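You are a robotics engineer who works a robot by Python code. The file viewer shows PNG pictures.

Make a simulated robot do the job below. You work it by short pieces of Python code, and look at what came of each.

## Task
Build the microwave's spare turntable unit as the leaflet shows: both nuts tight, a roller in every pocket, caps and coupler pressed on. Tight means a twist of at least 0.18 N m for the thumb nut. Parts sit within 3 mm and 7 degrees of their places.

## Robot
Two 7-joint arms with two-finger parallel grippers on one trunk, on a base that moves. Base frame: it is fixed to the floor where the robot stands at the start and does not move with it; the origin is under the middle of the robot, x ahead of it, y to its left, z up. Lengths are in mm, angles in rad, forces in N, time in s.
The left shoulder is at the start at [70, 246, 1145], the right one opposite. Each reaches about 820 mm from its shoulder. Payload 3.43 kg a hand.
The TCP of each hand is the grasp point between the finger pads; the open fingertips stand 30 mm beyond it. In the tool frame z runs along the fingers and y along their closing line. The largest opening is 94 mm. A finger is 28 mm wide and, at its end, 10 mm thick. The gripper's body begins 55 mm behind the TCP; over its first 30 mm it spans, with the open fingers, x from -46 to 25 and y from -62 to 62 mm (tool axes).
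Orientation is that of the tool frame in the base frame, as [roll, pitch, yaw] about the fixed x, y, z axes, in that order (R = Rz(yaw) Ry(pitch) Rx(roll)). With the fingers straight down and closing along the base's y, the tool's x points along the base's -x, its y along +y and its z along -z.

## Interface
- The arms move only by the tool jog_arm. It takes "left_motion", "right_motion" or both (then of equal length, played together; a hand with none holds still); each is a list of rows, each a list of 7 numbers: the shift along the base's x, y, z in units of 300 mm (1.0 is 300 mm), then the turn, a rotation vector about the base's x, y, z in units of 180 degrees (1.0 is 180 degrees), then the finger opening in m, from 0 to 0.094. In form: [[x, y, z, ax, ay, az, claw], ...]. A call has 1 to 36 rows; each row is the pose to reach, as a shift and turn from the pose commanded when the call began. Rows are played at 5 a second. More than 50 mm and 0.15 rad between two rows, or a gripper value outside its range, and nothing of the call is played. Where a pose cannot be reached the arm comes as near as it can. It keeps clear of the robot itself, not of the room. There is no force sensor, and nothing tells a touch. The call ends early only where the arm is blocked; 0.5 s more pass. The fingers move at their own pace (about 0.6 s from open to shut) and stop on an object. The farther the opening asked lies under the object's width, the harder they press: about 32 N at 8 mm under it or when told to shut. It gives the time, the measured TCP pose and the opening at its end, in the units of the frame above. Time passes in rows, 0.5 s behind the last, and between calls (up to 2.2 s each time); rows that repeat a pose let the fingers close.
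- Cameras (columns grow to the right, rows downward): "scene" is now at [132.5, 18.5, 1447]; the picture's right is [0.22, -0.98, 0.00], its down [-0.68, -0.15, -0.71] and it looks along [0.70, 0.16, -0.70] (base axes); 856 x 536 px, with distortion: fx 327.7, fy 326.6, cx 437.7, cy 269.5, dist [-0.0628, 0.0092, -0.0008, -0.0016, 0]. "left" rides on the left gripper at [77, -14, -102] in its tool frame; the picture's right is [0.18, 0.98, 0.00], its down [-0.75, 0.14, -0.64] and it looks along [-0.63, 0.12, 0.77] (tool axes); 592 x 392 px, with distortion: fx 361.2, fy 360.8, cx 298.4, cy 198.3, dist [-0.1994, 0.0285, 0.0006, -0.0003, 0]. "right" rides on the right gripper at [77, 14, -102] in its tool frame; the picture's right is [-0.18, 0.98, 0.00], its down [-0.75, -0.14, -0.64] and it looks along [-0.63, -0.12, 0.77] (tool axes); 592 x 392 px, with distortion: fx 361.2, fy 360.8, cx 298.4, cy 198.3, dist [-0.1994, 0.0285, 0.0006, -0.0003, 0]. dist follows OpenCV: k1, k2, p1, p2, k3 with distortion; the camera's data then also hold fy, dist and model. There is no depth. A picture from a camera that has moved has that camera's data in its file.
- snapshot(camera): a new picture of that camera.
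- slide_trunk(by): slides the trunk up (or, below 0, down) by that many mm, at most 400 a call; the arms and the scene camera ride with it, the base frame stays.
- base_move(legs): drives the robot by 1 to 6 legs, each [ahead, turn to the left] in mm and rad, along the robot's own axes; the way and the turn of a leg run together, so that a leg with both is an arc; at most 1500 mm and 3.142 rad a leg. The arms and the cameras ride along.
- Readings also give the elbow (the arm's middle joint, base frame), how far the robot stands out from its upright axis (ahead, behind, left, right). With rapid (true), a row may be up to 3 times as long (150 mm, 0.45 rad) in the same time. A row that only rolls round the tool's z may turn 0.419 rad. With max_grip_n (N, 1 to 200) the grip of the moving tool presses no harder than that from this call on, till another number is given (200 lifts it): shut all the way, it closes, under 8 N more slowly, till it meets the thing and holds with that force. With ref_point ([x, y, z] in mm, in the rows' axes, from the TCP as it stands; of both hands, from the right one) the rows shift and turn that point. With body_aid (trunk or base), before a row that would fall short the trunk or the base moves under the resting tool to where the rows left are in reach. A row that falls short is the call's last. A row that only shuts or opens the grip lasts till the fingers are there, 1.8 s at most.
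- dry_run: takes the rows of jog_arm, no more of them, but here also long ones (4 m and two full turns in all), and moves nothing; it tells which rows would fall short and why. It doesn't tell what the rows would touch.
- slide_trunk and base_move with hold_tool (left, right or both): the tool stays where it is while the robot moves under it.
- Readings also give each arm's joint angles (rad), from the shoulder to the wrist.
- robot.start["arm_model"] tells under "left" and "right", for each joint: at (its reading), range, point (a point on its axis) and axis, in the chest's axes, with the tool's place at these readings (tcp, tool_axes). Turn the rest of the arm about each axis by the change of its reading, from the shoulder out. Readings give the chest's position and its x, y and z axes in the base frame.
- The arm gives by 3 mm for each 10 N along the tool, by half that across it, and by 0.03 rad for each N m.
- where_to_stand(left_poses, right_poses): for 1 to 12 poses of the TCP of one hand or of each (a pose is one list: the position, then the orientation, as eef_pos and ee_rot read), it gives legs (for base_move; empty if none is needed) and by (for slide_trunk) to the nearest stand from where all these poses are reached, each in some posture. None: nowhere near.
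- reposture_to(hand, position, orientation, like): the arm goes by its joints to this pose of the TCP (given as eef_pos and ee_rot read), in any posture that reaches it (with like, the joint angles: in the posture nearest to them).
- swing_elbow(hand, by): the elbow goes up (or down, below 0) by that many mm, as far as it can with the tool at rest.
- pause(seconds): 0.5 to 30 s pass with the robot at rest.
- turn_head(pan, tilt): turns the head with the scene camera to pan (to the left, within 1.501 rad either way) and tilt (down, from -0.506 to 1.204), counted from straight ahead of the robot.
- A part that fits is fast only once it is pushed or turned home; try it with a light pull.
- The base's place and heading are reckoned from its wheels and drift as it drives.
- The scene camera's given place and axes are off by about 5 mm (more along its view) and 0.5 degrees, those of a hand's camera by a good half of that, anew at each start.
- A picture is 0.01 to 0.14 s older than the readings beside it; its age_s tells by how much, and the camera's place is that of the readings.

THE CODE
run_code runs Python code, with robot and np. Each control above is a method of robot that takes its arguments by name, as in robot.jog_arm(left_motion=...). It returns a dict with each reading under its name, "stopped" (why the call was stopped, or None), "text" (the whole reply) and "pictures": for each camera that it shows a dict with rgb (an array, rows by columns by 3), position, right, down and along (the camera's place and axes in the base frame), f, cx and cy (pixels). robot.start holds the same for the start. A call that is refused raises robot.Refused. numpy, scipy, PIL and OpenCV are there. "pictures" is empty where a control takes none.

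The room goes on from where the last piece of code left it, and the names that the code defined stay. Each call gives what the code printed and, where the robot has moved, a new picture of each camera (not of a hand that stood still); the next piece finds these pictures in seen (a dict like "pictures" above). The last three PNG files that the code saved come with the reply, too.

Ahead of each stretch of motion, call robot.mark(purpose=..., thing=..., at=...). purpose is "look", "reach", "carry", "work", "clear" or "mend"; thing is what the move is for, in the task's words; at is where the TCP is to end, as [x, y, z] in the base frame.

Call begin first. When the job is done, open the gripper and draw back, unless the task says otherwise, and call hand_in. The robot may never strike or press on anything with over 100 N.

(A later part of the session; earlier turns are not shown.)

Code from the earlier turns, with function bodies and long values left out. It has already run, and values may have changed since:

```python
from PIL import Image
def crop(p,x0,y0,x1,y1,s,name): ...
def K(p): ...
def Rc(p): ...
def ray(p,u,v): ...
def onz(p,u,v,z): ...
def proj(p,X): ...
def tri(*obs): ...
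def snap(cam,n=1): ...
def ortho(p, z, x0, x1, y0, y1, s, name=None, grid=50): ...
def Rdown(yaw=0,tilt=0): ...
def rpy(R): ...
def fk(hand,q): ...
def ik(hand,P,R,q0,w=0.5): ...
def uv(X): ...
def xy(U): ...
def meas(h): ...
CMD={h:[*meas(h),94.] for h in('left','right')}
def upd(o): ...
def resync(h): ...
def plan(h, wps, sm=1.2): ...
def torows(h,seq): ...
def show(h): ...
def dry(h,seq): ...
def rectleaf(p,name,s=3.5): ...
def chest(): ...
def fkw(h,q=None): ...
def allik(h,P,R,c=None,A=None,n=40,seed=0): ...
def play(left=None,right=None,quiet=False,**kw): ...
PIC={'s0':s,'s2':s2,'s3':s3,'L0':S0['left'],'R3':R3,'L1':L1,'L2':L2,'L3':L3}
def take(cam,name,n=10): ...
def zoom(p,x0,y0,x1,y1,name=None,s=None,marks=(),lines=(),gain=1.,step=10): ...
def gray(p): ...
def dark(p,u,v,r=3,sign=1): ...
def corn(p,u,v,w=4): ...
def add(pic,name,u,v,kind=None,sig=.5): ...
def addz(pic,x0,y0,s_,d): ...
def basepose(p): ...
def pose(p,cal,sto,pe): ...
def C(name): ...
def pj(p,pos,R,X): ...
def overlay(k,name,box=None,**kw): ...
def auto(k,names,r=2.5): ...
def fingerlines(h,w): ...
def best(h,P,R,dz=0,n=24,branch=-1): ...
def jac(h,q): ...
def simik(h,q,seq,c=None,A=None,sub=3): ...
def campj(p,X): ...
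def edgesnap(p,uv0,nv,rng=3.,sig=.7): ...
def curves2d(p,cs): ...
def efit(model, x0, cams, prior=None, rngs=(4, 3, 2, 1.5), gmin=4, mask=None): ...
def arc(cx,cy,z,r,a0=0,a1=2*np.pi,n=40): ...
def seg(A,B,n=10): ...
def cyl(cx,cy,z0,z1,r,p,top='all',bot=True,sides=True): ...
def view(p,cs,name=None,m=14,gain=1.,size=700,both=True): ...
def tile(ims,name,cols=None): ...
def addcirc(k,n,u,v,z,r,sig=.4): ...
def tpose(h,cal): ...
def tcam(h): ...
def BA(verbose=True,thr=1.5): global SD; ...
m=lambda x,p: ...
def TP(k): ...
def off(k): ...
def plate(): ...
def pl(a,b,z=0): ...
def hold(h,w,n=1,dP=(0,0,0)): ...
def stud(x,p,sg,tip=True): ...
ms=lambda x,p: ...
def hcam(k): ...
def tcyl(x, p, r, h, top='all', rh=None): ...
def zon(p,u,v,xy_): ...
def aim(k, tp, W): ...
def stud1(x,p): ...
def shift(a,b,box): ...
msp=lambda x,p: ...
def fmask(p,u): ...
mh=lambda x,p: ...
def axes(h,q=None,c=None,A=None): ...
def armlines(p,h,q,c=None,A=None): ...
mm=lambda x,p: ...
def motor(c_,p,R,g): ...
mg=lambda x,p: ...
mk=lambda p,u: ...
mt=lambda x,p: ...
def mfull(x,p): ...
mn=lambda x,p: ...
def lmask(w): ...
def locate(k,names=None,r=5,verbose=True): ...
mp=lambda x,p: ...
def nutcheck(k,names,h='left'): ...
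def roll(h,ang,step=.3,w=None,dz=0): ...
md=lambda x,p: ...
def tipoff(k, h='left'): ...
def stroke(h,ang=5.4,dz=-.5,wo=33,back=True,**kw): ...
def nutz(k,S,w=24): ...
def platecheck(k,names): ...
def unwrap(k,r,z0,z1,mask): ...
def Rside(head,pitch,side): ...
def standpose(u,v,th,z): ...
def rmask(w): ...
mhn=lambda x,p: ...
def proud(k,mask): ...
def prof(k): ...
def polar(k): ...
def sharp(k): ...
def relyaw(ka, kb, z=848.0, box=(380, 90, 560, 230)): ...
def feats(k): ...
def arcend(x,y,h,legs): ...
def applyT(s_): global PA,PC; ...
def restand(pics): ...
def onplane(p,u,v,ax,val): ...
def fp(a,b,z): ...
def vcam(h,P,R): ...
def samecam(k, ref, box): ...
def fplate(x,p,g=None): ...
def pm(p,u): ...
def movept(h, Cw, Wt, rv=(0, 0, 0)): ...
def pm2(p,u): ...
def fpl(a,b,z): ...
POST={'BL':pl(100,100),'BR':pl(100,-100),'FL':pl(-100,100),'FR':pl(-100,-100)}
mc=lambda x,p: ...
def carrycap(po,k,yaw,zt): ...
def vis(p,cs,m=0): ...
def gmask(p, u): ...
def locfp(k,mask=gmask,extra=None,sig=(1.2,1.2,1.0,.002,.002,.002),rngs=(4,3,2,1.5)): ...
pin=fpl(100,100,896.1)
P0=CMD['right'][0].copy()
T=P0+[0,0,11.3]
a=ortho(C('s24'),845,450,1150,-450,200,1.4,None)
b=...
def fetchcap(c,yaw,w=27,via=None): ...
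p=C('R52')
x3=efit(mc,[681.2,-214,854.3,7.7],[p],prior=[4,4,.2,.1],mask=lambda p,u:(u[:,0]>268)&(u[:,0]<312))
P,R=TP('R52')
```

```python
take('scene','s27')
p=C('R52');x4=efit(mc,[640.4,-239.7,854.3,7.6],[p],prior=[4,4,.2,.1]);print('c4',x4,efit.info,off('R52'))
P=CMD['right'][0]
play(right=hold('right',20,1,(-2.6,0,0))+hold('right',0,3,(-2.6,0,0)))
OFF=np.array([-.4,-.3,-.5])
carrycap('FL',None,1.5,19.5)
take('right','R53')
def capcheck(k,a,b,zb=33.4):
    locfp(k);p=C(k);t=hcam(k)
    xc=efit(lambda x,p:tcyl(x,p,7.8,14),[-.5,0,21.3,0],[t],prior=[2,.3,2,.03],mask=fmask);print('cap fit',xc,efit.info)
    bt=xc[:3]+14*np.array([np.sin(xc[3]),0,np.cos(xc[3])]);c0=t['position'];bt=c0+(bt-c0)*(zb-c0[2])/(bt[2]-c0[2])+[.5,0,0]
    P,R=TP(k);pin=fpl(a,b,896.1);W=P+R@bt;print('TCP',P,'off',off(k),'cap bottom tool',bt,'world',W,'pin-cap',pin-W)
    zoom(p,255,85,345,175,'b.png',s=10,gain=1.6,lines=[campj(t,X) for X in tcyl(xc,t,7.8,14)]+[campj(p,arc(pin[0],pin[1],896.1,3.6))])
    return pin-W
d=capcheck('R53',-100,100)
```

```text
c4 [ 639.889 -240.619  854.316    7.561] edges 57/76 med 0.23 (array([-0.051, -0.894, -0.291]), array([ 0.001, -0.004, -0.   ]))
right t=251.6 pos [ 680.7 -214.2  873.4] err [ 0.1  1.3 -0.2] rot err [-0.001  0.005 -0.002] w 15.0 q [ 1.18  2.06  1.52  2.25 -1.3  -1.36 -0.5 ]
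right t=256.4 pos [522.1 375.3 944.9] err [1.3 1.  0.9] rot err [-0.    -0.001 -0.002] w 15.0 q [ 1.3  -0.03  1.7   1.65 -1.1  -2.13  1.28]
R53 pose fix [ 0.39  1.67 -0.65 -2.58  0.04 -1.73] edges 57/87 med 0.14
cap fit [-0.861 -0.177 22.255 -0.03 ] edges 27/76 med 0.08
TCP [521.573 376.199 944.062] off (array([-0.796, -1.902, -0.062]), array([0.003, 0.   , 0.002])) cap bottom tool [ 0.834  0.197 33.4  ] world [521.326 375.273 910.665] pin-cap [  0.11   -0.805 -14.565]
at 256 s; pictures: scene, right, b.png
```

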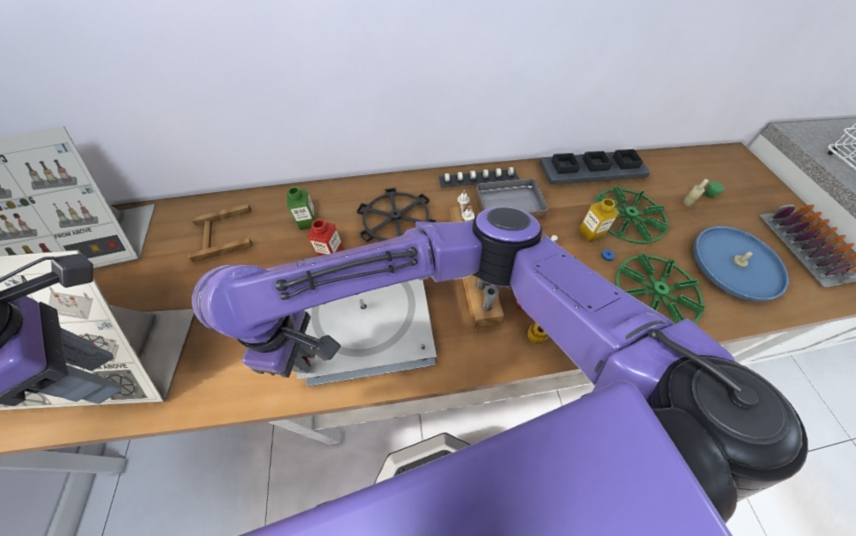

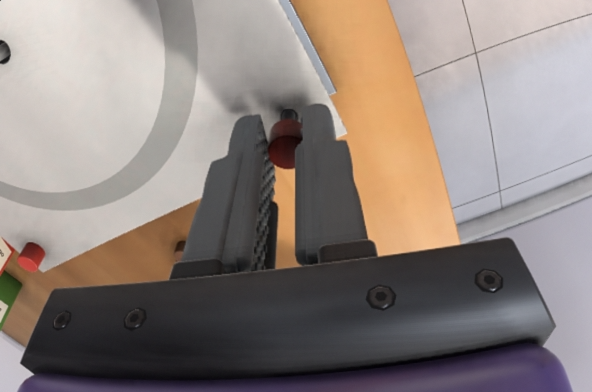

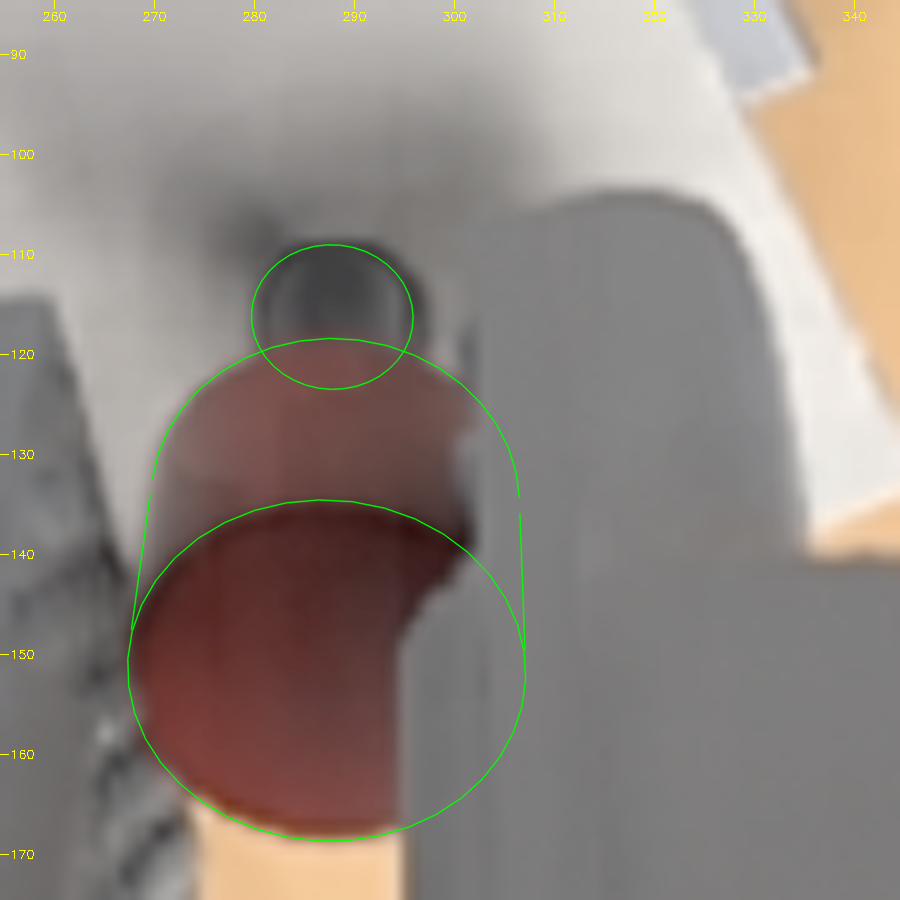

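```python
def presscap(d,k,a,b,pull=True):
    P0=CMD['right'][0].copy();zs=P0[2]+d[2]   # commanded height at which the rim meets the plate
    T=np.r_[P0[:2]+d[:2],zs+3]
    robot.mark(purpose="work",thing="red cap",at=np.r_[T[:2],zs].tolist())
    play(right=plan('right',[(np.r_[T[:2],P0[2]-1.5],None,None,2),(T,None,None,4)],sm=.8))
    m=meas('right')[0]
    if m[2]-T[2]>3: print('cap did not enter');return
    play(right=plan('right',[(np.r_[T[:2],zs-8.5],None,None,3)],sm=.8))
    take('right',k+'p');locfp(k+'p');pin=fpl(a,b,896.1);P,R=TP(k+'p');print('pressed: pin base in tool',R.T@(pin-P),off(k+'p')[0],campj(C(k+'p'),[pin]))
    if pull:
        play(right=plan('right',[(np.r_[T[:2],zs+2.8],None,None,6)],sm=.6))
        take('right',k+'q');locfp(k+'q');P,R=TP(k+'q');print('pulled: pin base in tool',R.T@(pin-P),off(k+'q')[0],campj(C(k+'q'),[pin]))
presscap(d*[0,.5,1]+[-.1,0,0],'R54',-100,100)
```

```text
right t=257.8 pos [522.1 375.3 933. ] err [1.4 1.4 0.6] rot err [-0.001 -0.001 -0.003] w 15.0 q [ 1.27 -0.03  1.69  1.64 -1.13 -2.12  1.27]
right t=259.1 pos [520.8 374.8 931.1] err [ 0.1  0.9 10.2] rot err [ 0.004 -0.005  0.002] w 15.4 q [ 1.27 -0.03  1.68  1.64 -1.14 -2.11  1.26]
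R54p pose fix [ 0.22  0.85 -1.65 -0.36  0.08  0.48] edges 52/82 med 0.14
pressed: pin base in tool [ 1.183 -0.174 33.045] [-0.517 -1.684 -8.211] [[286.714 133.831]]
right t=259.9 pos [521.  374.8 931.2] err [ 0.3  0.9 -1. ] rot err [-0.002 -0.002 -0.   ] w 14.8 q [ 1.26 -0.03  1.69  1.64 -1.14 -2.13  1.27]
R54q pose fix [ 0.74  1.07 -1.77  0.62 -1.5  -0.55] edges 50/82 med 0.09
pulled: pin base in tool [ 1.633  0.488 32.299] [-1.279 -2.187  3.836] [[288.043 133.544]]
at 260 s; pictures: scene, right
```

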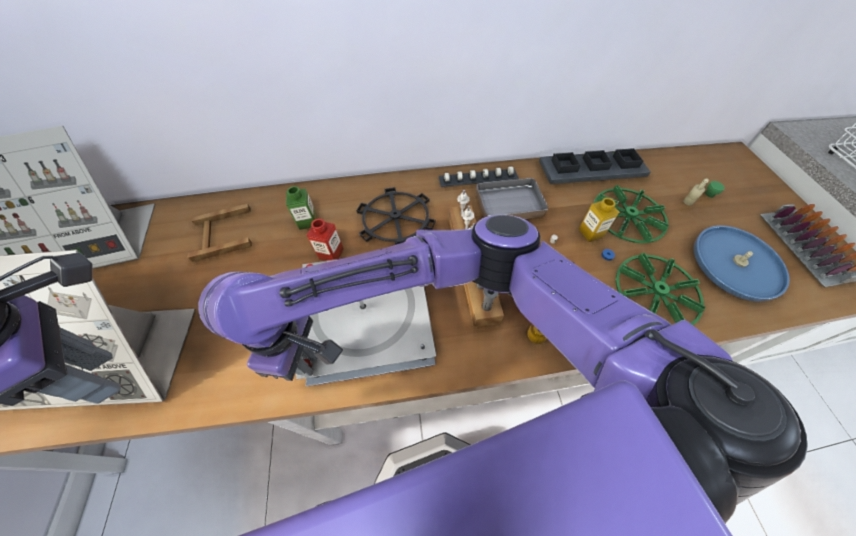

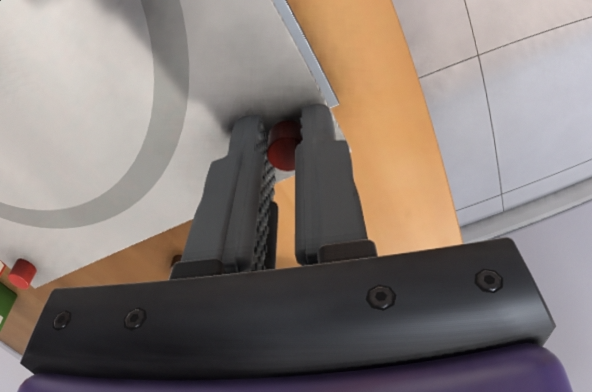

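```python
fetchcap((638.1,-239.5),1.5,via=[([540,320,990],None,None),([620,50,995],None,None)])
take('right','R55');p=C('R55');print(off('R55'))
x3=efit(mc,[640,-240.6,854.3,7.6],[p],prior=[4,4,.2,.1],mask=lambda p,u:(u[:,0]>268)&(u[:,0]<312));print(x3,efit.info)
P,R=TP('R55');ct=R.T@(x3[:3]-P);print('cap top in tool',ct)
view(p,mc(x3,p),'b.png',m=25,gain=1.4,size=500)
```

```text
Traceback (most recent call last):
  File "code120", line 1, in <module>
    fetchcap((638.1,-239.5),1.5,via=[([540,320,990],None,None),([620,50,995],None,None)])
    ~~~~~~~~^^^^^^^^^^^^^^^^^^^^^^^^^^^^^^^^^^^^^^^^^^^^^^^^^^^^^^^^^^^^^^^^^^^^^^^^^^^^^
  File "code117", line 8, in fetchcap
    return play(right=plan('right',via+[(T+[0,12,70],Rdown(yaw),None),(T+[0,0,30],None,None,30),(T,None,None,12)]))
  File "code14", line 8, in play
    if 'every row is in reach' not in t: raise RuntimeError(h+' dry run: '+t)
                                         ^^^^^^^^^^^^^^^^^^^^^^^^^^^^^^^^^^^^
RuntimeError: right dry run: right hand would fall short: row 9, 10, 11, 12, 13, 14, 15, 16, 17, 18, 19, 20 (row 9: joint 4 at its end (1 is at the shoulder); short by 19.0 mm and 0.0 rad; another posture of the arm reaches the last pose; with body_aid the robot looks for a place from which the rows are in reach)
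at 261 s; pictures: scene, right
```

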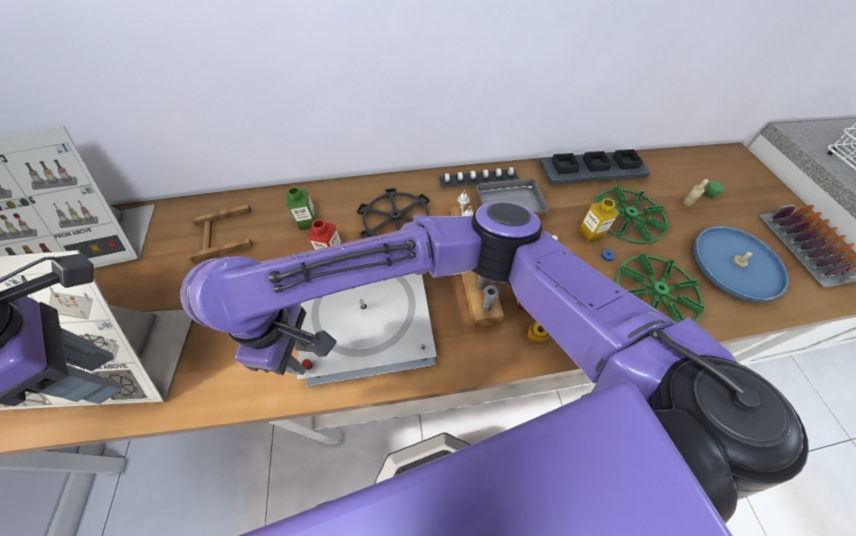

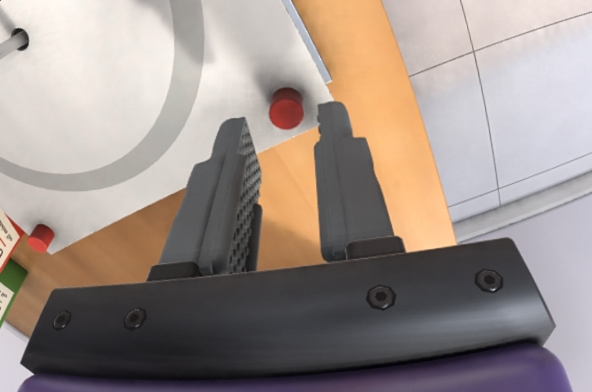

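```python
T=np.array([640.1,-241.0,873.6])
seq=plan('right',[([550,320,990],None,None),([680,70,995],None,None),([680,-110,975],None,None),(T+[5,10,60],None,None),(T+[0,0,28],None,None,30),(T,None,None,12)])
t=dry('right',seq);print(t)
if 'every row' in t:
    robot.mark(purpose="reach",thing="red cap",at=T.tolist())
    play(right=seq)
    take('right','R55');p=C('R55');print(off('R55'))
    x3=efit(mc,[640,-240.6,854.3,7.6],[p],prior=[4,4,.2,.1],mask=lambda p,u:(u[:,0]>268)&(u[:,0]<312));print(x3,efit.info)
    P,R=TP('R55');ct=R.T@(x3[:3]-P);print('cap top in tool',ct)
    view(p,mc(x3,p),'b.png',m=25,gain=1.4,size=500)
```

```text
every row is in reach
right t=265.8 pos [ 639.  -238.2  875. ] err [-1.1  2.8  1.4] rot err [-0.    -0.003 -0.   ] w 26.6 q [ 1.14  2.24  1.48  2.34 -1.33 -1.27 -0.62]
(array([ 2.06 , -1.993, -1.388]), array([ 0.   , -0.   , -0.001]))
[ 639.534 -239.744  854.293    7.661] edges 48/76 med 0.26
cap top in tool [ 0.621 -1.551 20.694]
at 266 s; pictures: scene, right, b.png
```

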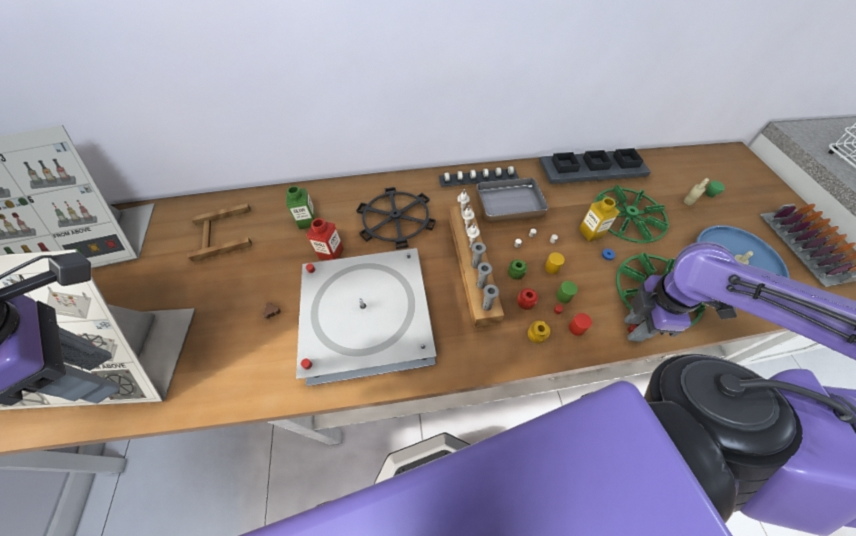

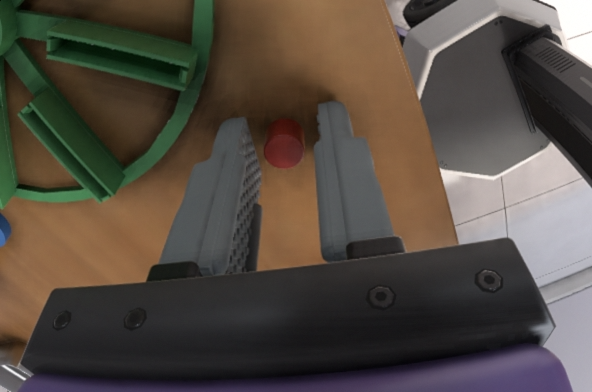

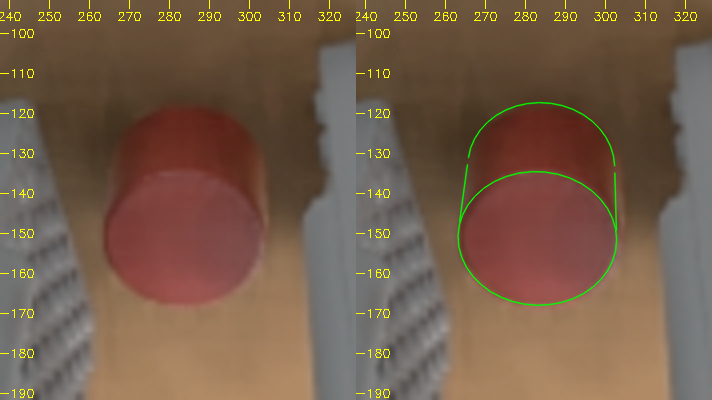

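```python
play(right=hold('right',20,1,(1.2,0,0))+hold('right',0,3,(1.2,0,0)))
P=CMD['right'][0];T=np.r_[POST['FR'][:2]+[-.2,-.6],944.]
seq=plan('right',[(P+[0,0,30],None,None,22),([655,-215,950],None,None),([680,-110,980],None,None),([680,50,995],None,None),(T+[15,-15,45],None,None),(T+[0,0,14],None,None,22),(T,None,None,8)])
t=dry('right',seq);print(t)
if 'every row' in t:
    robot.mark(purpose="carry",thing="red cap",at=T.tolist())
    play(right=seq);take('right','R56');d=capcheck('R56',-100,-100)
```

```text
right t=266.6 pos [ 640.1 -238.4  874. ] err [-1.2  2.6  0.4] rot err [-0.    -0.003 -0.   ] w 14.9 q [ 1.14  2.23  1.48  2.34 -1.33 -1.27 -0.62]
every row is in reach
right t=270.7 pos [565.9 180.6 944.2] err [0.2 1.5 0.2] rot err [-0.    -0.003 -0.   ] w 14.9 q [ 1.18  0.66  1.8   2.32 -1.03 -2.2   1.28]
R56 pose fix [-0.03 -0.19 -0.46  0.39  1.51  0.81] edges 56/246 med 0.28
cap fit [-0.154 -0.12  21.996 -0.012] edges 25/76 med 0.10
TCP [566.014 180.362 943.763] off (array([-0.347, -1.308,  0.237]), array([ 0.001,  0.   , -0.001])) cap bottom tool [ 1.626  0.22  33.4  ] world [565.682 178.71  910.365] pin-cap [  0.56    0.842 -14.265]
at 271 s; pictures: scene, right, b.png
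```

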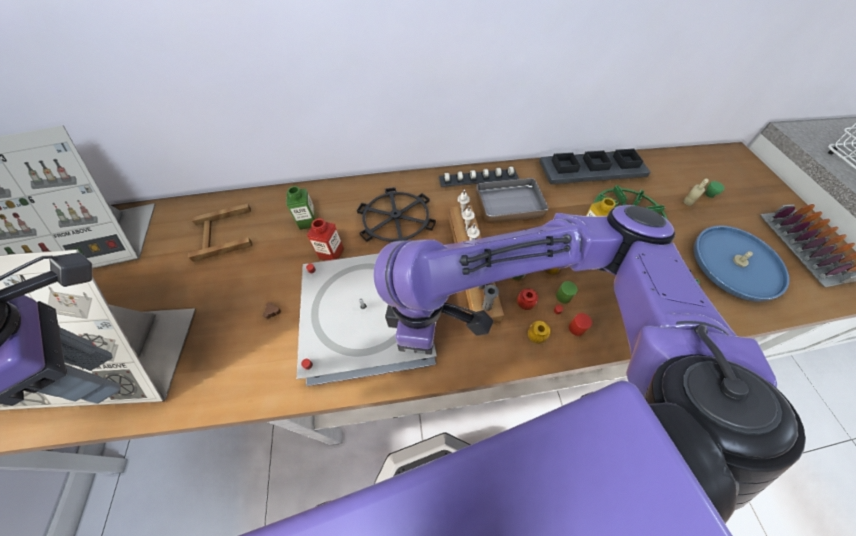

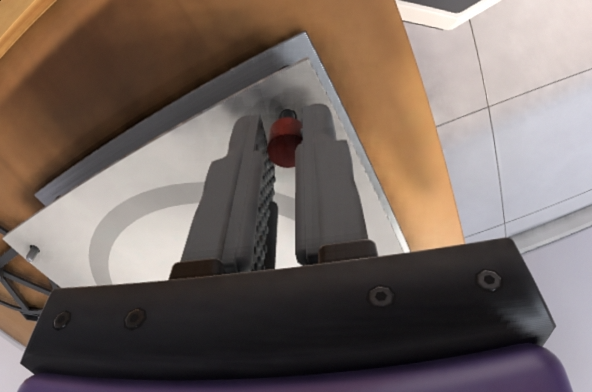

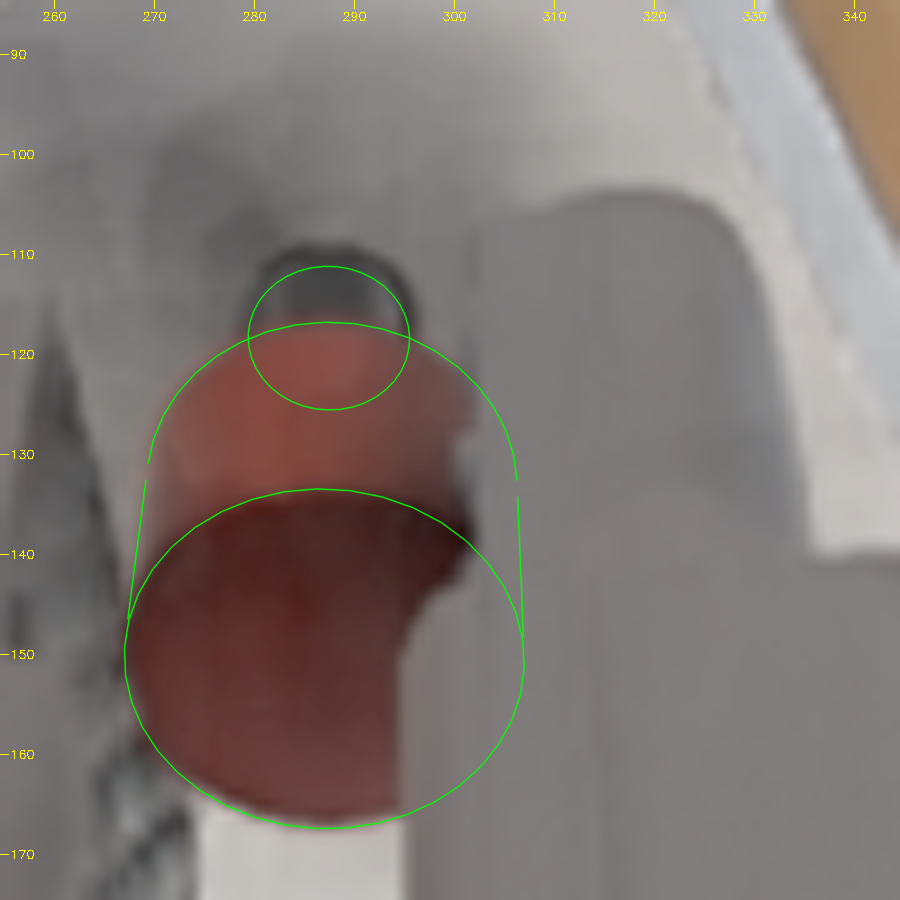

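```python
presscap(np.array([.4,0,-14.3]),'R57',-100,-100)
print(shift(PIC['R57p'],PIC['R57q'],(285,30,330,80)))
```

```text
right t=272.0 pos [565.1 181.6 932.6] err [-1.   2.5 -0.1] rot err [-0.    -0.003 -0.   ] w 14.9 q [ 1.15  0.67  1.79  2.32 -1.08 -2.18  1.26]
right t=273.5 pos [567.4 180.5 928. ] err [1.3 1.4 6.8] rot err [ 0.001 -0.008 -0.   ] w 15.0 q [ 1.14  0.67  1.78  2.32 -1.11 -2.17  1.25]
R57p pose fix [-0.51  0.19  0.    0.23  1.92 -0.42] edges 43/239 med 0.23
pressed: pin base in tool [ 0.98  -0.597 32.252] [ 0.52  -1.397 -7.152] [[285.763 135.381]]
right t=274.7 pos [567.4 181.1 932.9] err [1.3 2.  0.4] rot err [-0.    -0.001 -0.   ] w 14.9 q [ 1.15  0.66  1.79  2.32 -1.08 -2.19  1.26]
R57q pose fix [-0.03  0.69 -0.61  0.07  0.52 -2.65] edges 48/240 med 0.22
pulled: pin base in tool [ 1.856 -0.342 35.862] [ 0.031 -2.361  0.537] [[286.148 129.154]]
[-1.07  -2.268]
at 275 s; pictures: scene, right
```

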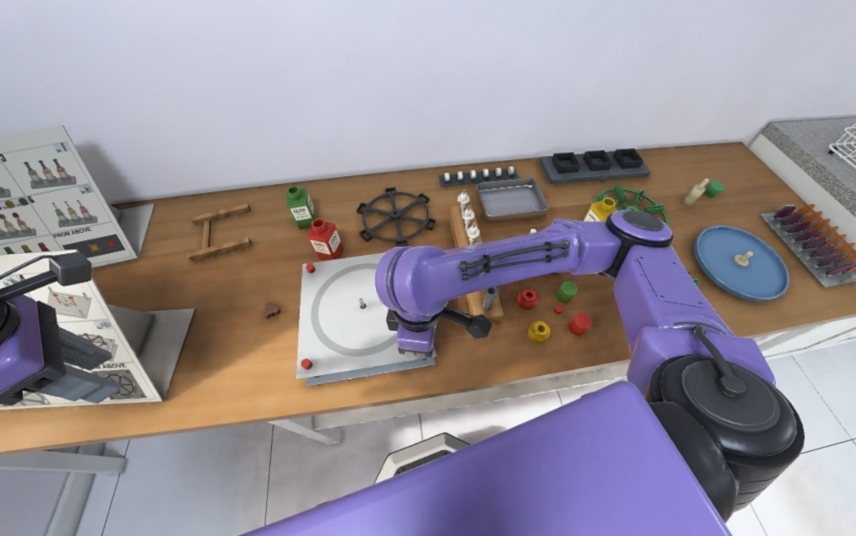

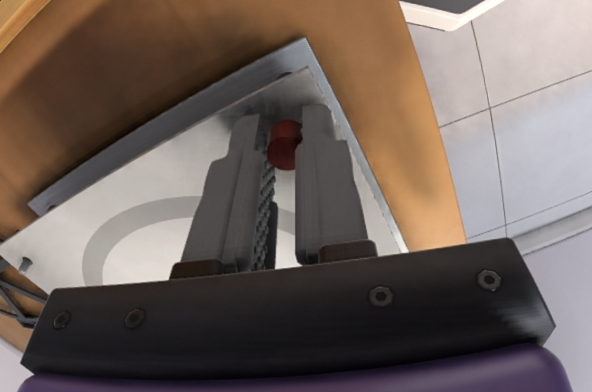

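```python
ims=[zoom(PIC[k],225,20,365,180,None,s=4,gain=1.5) for k in ['R56','R57p','R57q']]
Image.fromarray(np.hstack(ims)).save('a.png')
ims=[zoom(PIC[k],0,170,140,330,None,s=4,gain=1.5) for k in ['R56','R57p','R57q']]
Image.fromarray(np.hstack(ims)).save('b.png')
for k in ['R56','R57p','R57q']:
    t=hcam(k);xc=efit(lambda x,p:tcyl(x,p,7.8,14),[-.5,0,21.3,0],[t],prior=[2,.3,2,.03],mask=fmask);print(k,xc,campj(t,[xc[:3]]))
take('scene','s28')
Image.fromarray(np.vstack([zoom(PIC[k],280,235,450,395,None,s=4) for k in ['s27','s28']])).save('c.png')
```

```text
R56 [-0.154 -0.12  21.996 -0.012] [[286.926 150.914]]
R57p [-0.698 -0.379 20.821  0.003] [[286.487 153.808]]
R57q [-0.557 -0.384 20.662 -0.008] [[286.393 153.735]]
at 275 s; pictures: a.png, b.png, c.png
```

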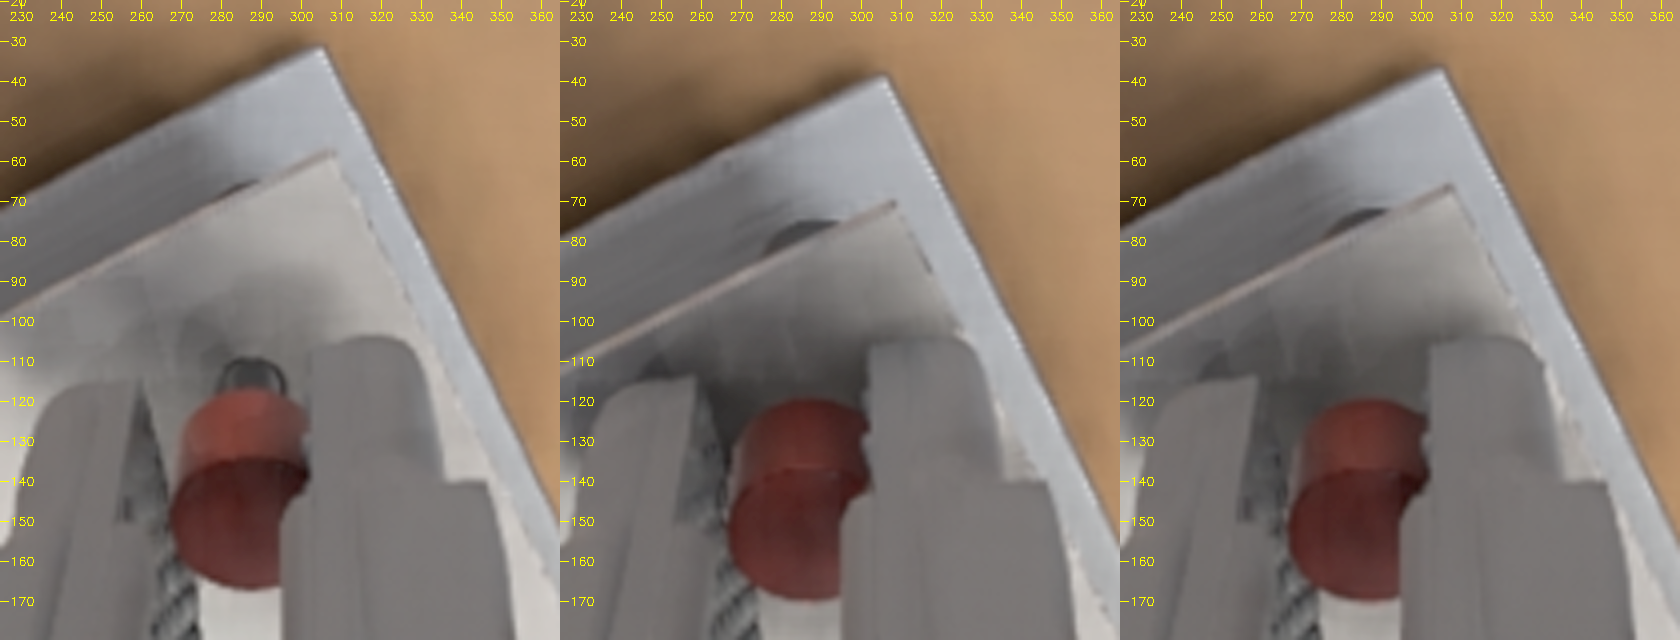

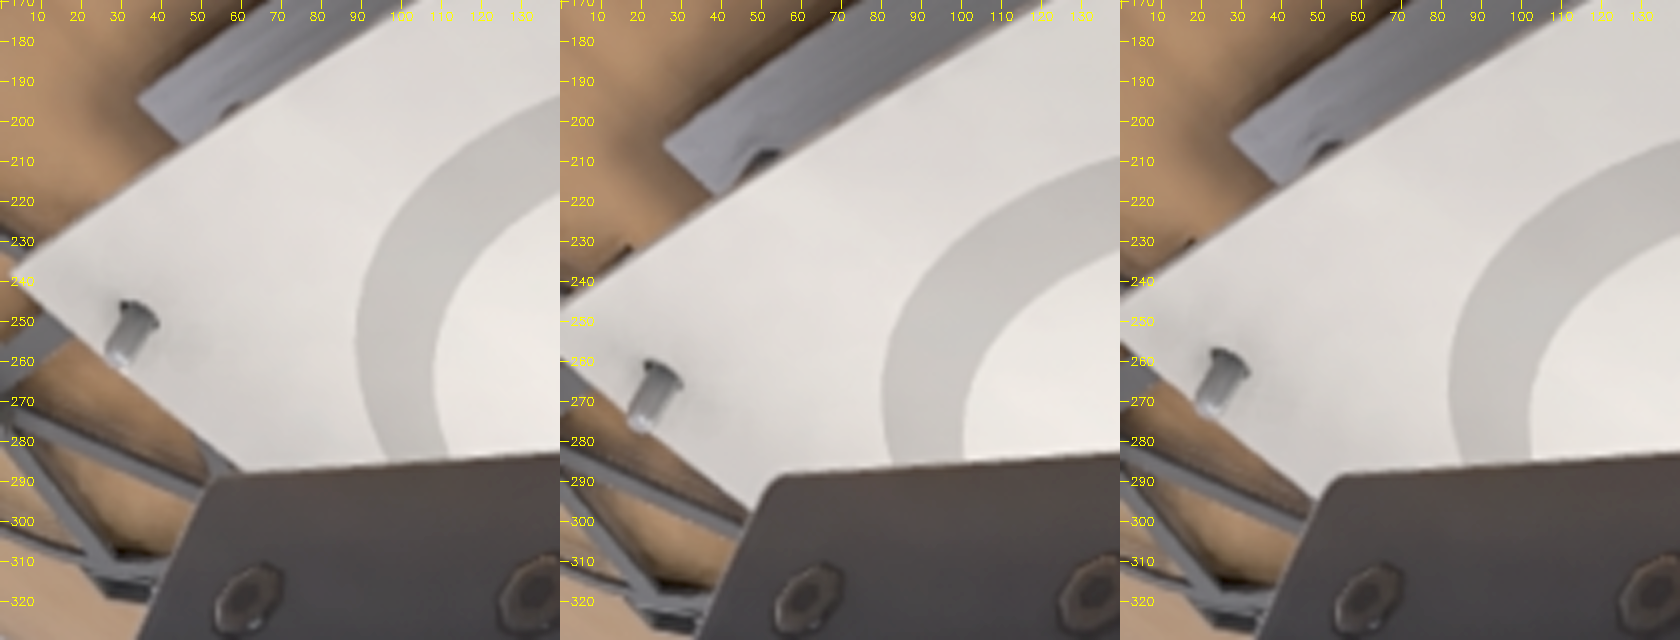

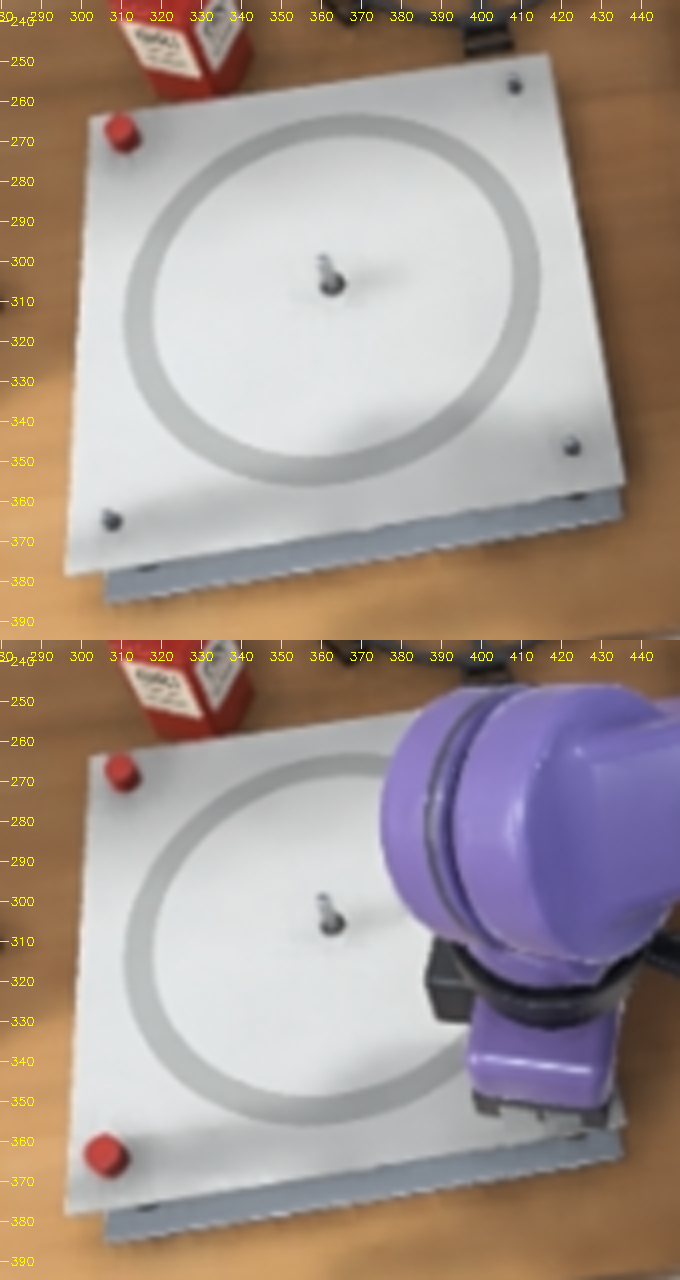

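```python
P0=CMD['right'][0].copy();print(P0)
T=np.r_[P0[:2],919.3]
robot.mark(purpose="mend",thing="red cap",at=np.r_[P0[:2],928].tolist())
play(right=plan('right',[(T,None,None,3)],sm=.8))
k='R58p';take('right',k);locfp(k);pin=fpl(-100,-100,896.1);P,R=TP(k);print('pressed: pin base in tool',R.T@(pin-P),off(k)[0],campj(C(k),[pin]))
t=hcam(k);xc=efit(lambda x,p:tcyl(x,p,7.8,14),[-.5,0,21,0],[t],prior=[2,.3,2,.03],mask=fmask);print(k,xc,campj(t,[xc[:3]]))
ims=[zoom(PIC[k],225,20,365,180,None,s=4,gain=1.5) for k in ['R57p','R58p']]
Image.fromarray(np.hstack(ims)).save('a.png')
```

```text
[566.068 179.054 932.5  ]
right t=276.3 pos [565.9 182.4 928.8] err [-0.2  3.3  9.5] rot err [ 0.003 -0.007 -0.   ] w 14.9 q [ 1.14  0.66  1.78  2.31 -1.11 -2.18  1.25]
R58p pose fix [-0.65  0.12 -0.98 -0.28  0.45 -5.43] edges 44/238 med 0.20
pressed: pin base in tool [ 1.893 -0.867 31.494] [ 0.692 -2.368 -8.296] [[284.626 134.515]]
R58p [-0.568 -0.279 19.997  0.005] [[286.627 154.654]]
at 276 s; pictures: scene, right, a.png
```

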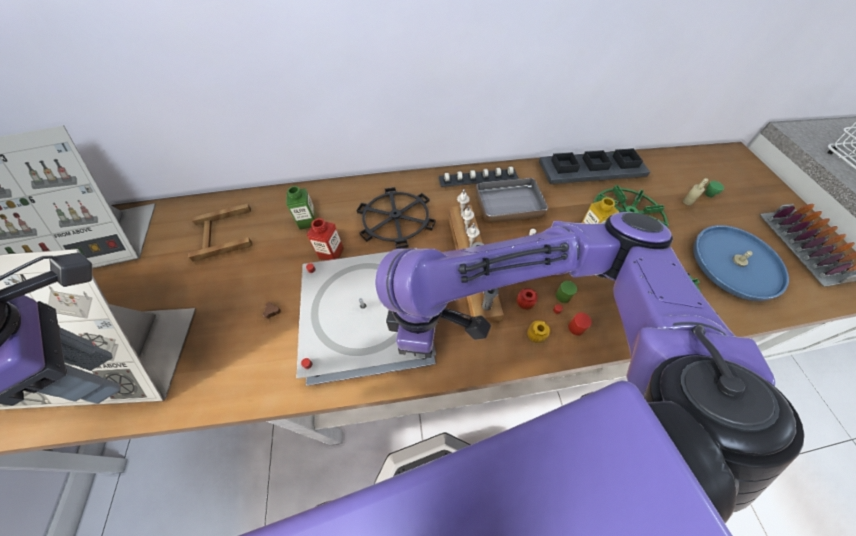

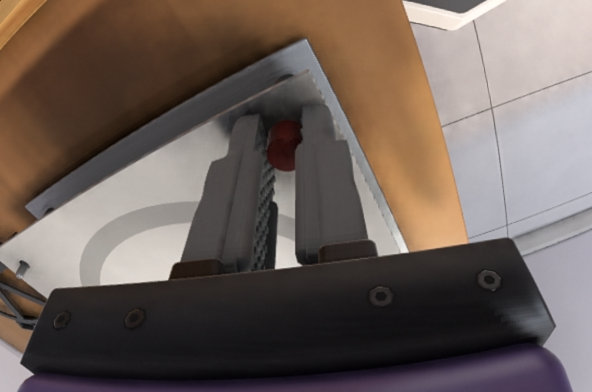

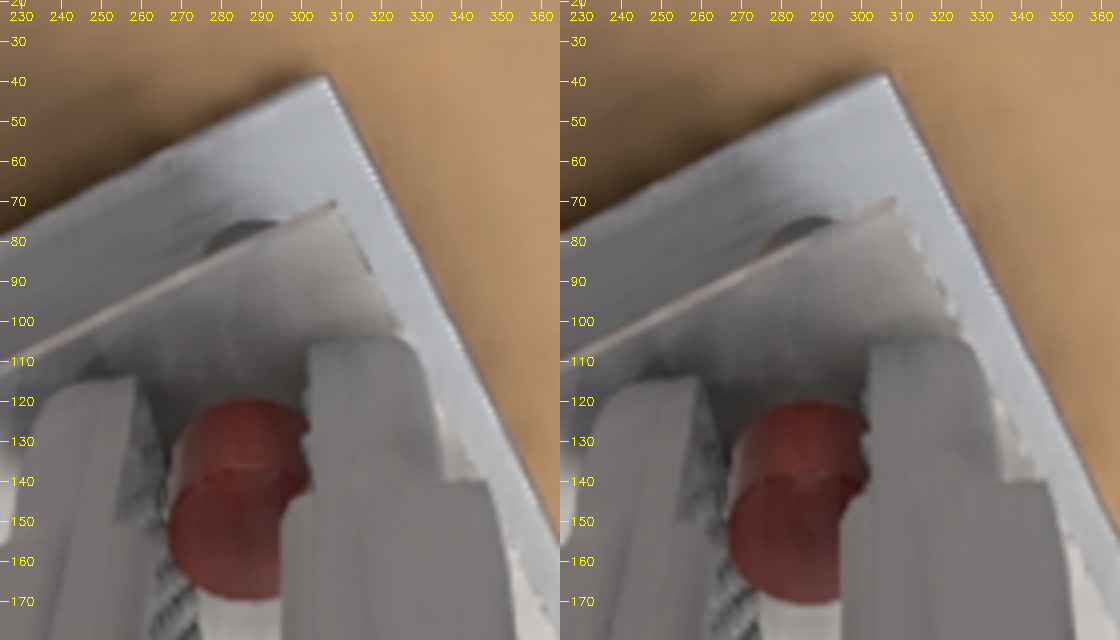

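```python
P0=CMD['right'][0].copy()
play(right=plan('right',[(np.r_[P0[:2]+[0,.3],930.3],None,None,6)],sm=.6))
k='R58q';take('right',k);locfp(k);P,R=TP(k);print('pulled: pin base in tool',R.T@(pin-P),off(k)[0],campj(C(k),[pin]))
t=hcam(k);xc=efit(lambda x,p:tcyl(x,p,7.8,14),[-.5,0,21,0],[t],prior=[2,.3,2,.03],mask=fmask);print(k,xc,campj(t,[xc[:3]]))
ims=[zoom(PIC[k],225,20,365,180,None,s=4,gain=1.5) for k in ['R57p','R58p','R58q']]
Image.fromarray(np.hstack(ims)).save('a.png')
```

```text
right t=277.3 pos [564.9 182.  929.3] err [-1.2  2.6 -1. ] rot err [-0.    -0.002 -0.   ] w 14.9 q [ 1.16  0.66  1.78  2.31 -1.09 -2.17  1.25]
R58q pose fix [-0.15  0.14 -0.48 -0.12  0.59 -4.32] edges 43/237 med 0.14
pulled: pin base in tool [ 2.084 -0.804 32.814] [ 0.492 -2.365  1.388] [[284.766 132.484]]
R58q [-0.513 -0.424 19.937 -0.01 ] [[286.229 154.681]]
at 277 s; pictures: scene, a.png
```

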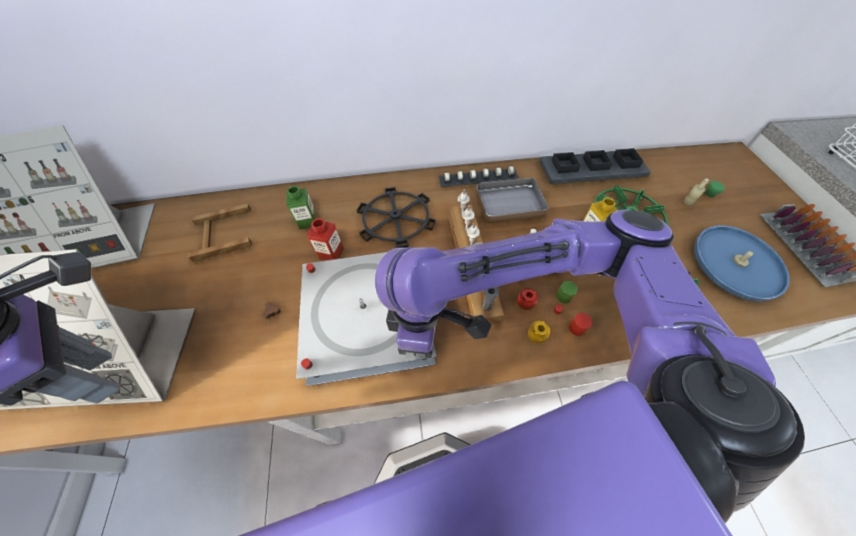

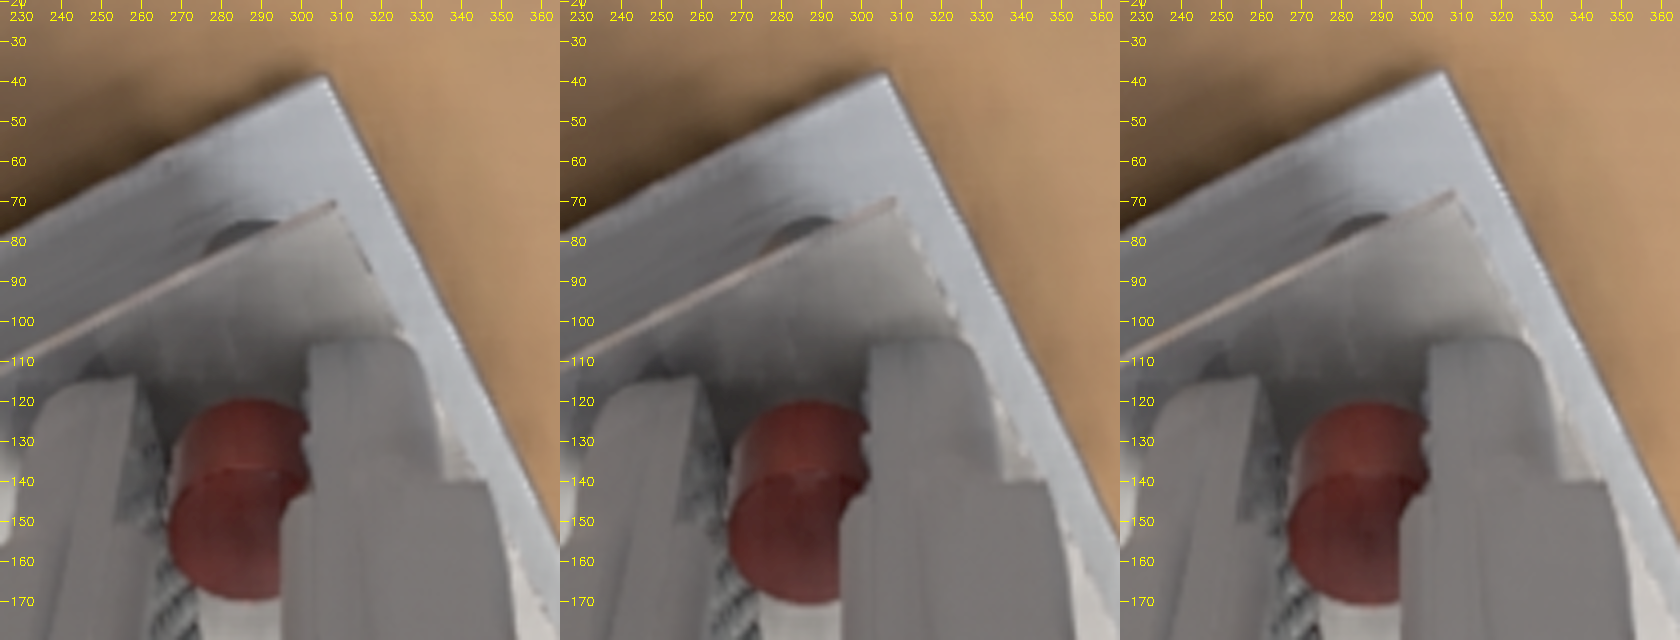

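```python
P0=CMD['right'][0].copy()
robot.mark(purpose="mend",thing="red cap",at=np.r_[P0[:2],946].tolist())
play(right=plan('right',[(P0+[0,0,-1.5],None,24,1.0),(np.r_[P0[:2]+[0,.6],947],None,24,10)],sm=.6))
k='R59';take('right',k);locfp(k);p=C(k)
x3=efit(lambda x,p:cyl(x[0],x[1],x[2]-14,x[2],x[3],p),[pin[0],pin[1],911,7.65],[p],prior=[.5,.5,4,.1],mask=lambda p,u:(u[:,0]>262)&(u[:,0]<310));print(x3,efit.info,pin,off(k))
zoom(p,225,20,365,180,'a.png',s=6,gain=1.5)
```

```text
right t=278.6 pos [565.2 181.8 947.3] err [-0.9  1.8  0.3] rot err [-0.    -0.002 -0.   ] w 24.0 q [ 1.2   0.66  1.8   2.32 -1.02 -2.2   1.28]
R59 pose fix [ 0.57 -0.15 -0.15  0.55  1.78  1.33] edges 54/246 med 0.30
[566.039 179.618 909.63    7.698] edges 64/76 med 0.17 [566.242 179.552 896.1  ] (array([ 0.366, -1.388,  0.275]), array([ 0.001,  0.001, -0.001]))
at 279 s; pictures: scene, right, a.png
```

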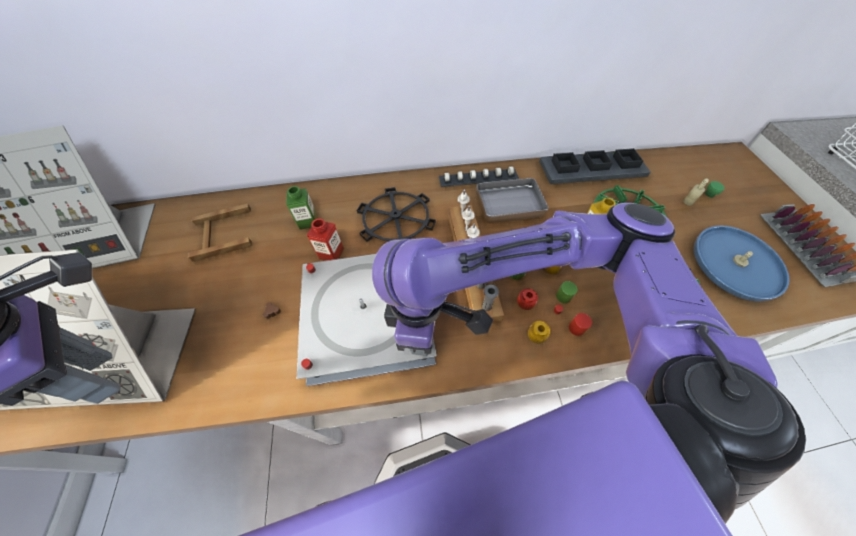

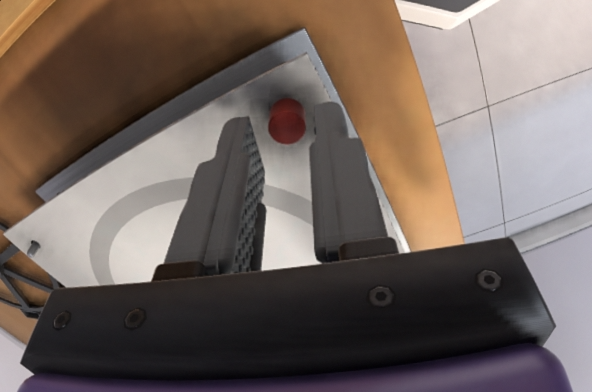

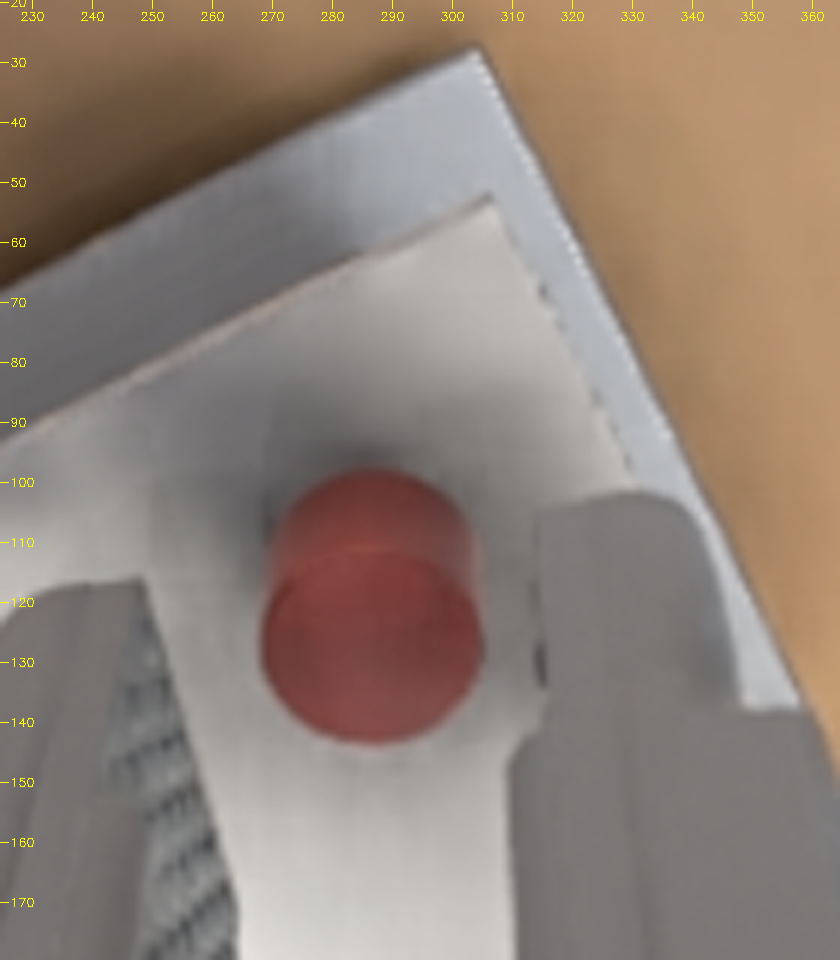

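```python
P0=CMD['right'][0].copy();T=np.r_[P0[:2]+[.3,-1.2],928]
robot.mark(purpose="work",thing="red cap",at=np.r_[T[:2],940].tolist())
play(right=plan('right',[(np.r_[T[:2],946],None,0,.6),(T,None,0,3)],sm=.8))
k='R60p';take('right',k);locfp(k);print(TP(k)[0],off(k))
robot.mark(purpose="clear",thing="red cap",at=P0.tolist())
play(right=plan('right',[(np.r_[T[:2],944],None,0,8),(P0,None,24,1.5)],sm=.6))
k='R60';take('right',k);locfp(k);p=C(k)
x3=efit(lambda x,p:cyl(x[0],x[1],x[2]-14,x[2],x[3],p),[pin[0],pin[1],911,7.65],[p],prior=[.5,.5,4,.1],mask=lambda p,u:(u[:,0]>262)&(u[:,0]<310));print(x3,efit.info,pin,off(k))
print('corner shift',shift(PIC['R59'],PIC['R60'],(280,45,325,85)),'cap shift',shift(PIC['R59'],PIC['R60'],(263,92,310,150)))
Image.fromarray(np.hstack([zoom(PIC[k],225,20,365,180,None,s=4,gain=1.5) for k in ['R59','R60p','R60']])).save('a.png')
```

```text
right t=281.1 pos [565.8 182.  938.9] err [-0.6  3.2 10.9] rot err [ 0.001 -0.008 -0.001] w 0.0 q [ 1.18  0.67  1.79  2.32 -1.06 -2.18  1.26]
R60p pose fix [ 0.55 -0.88  0.26  0.28  1.76  0.62] edges 53/245 med 0.28
[565.878 180.321 939.417] (array([  0.489,  -1.567, -11.417]), array([-0.002,  0.008, -0.   ]))
right t=282.4 pos [565.8 181.6 947.1] err [-0.3  1.6  0.1] rot err [-0.002 -0.003 -0.001] w 23.7 q [ 1.19  0.66  1.8   2.32 -1.02 -2.2   1.29]
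R60 pose fix [ 0.19  0.83 -1.45  0.25 -0.22 -0.91] edges 56/246 med 0.16
[566.394 179.834 910.447   7.582] edges 66/76 med 0.20 [566.242 179.552 896.1  ] (array([ 0.379, -1.541,  1.306]), array([-0.   ,  0.003,  0.003]))
corner shift [0.047 2.016] cap shift [-0.984  2.031]
at 282 s; pictures: scene, a.png
```

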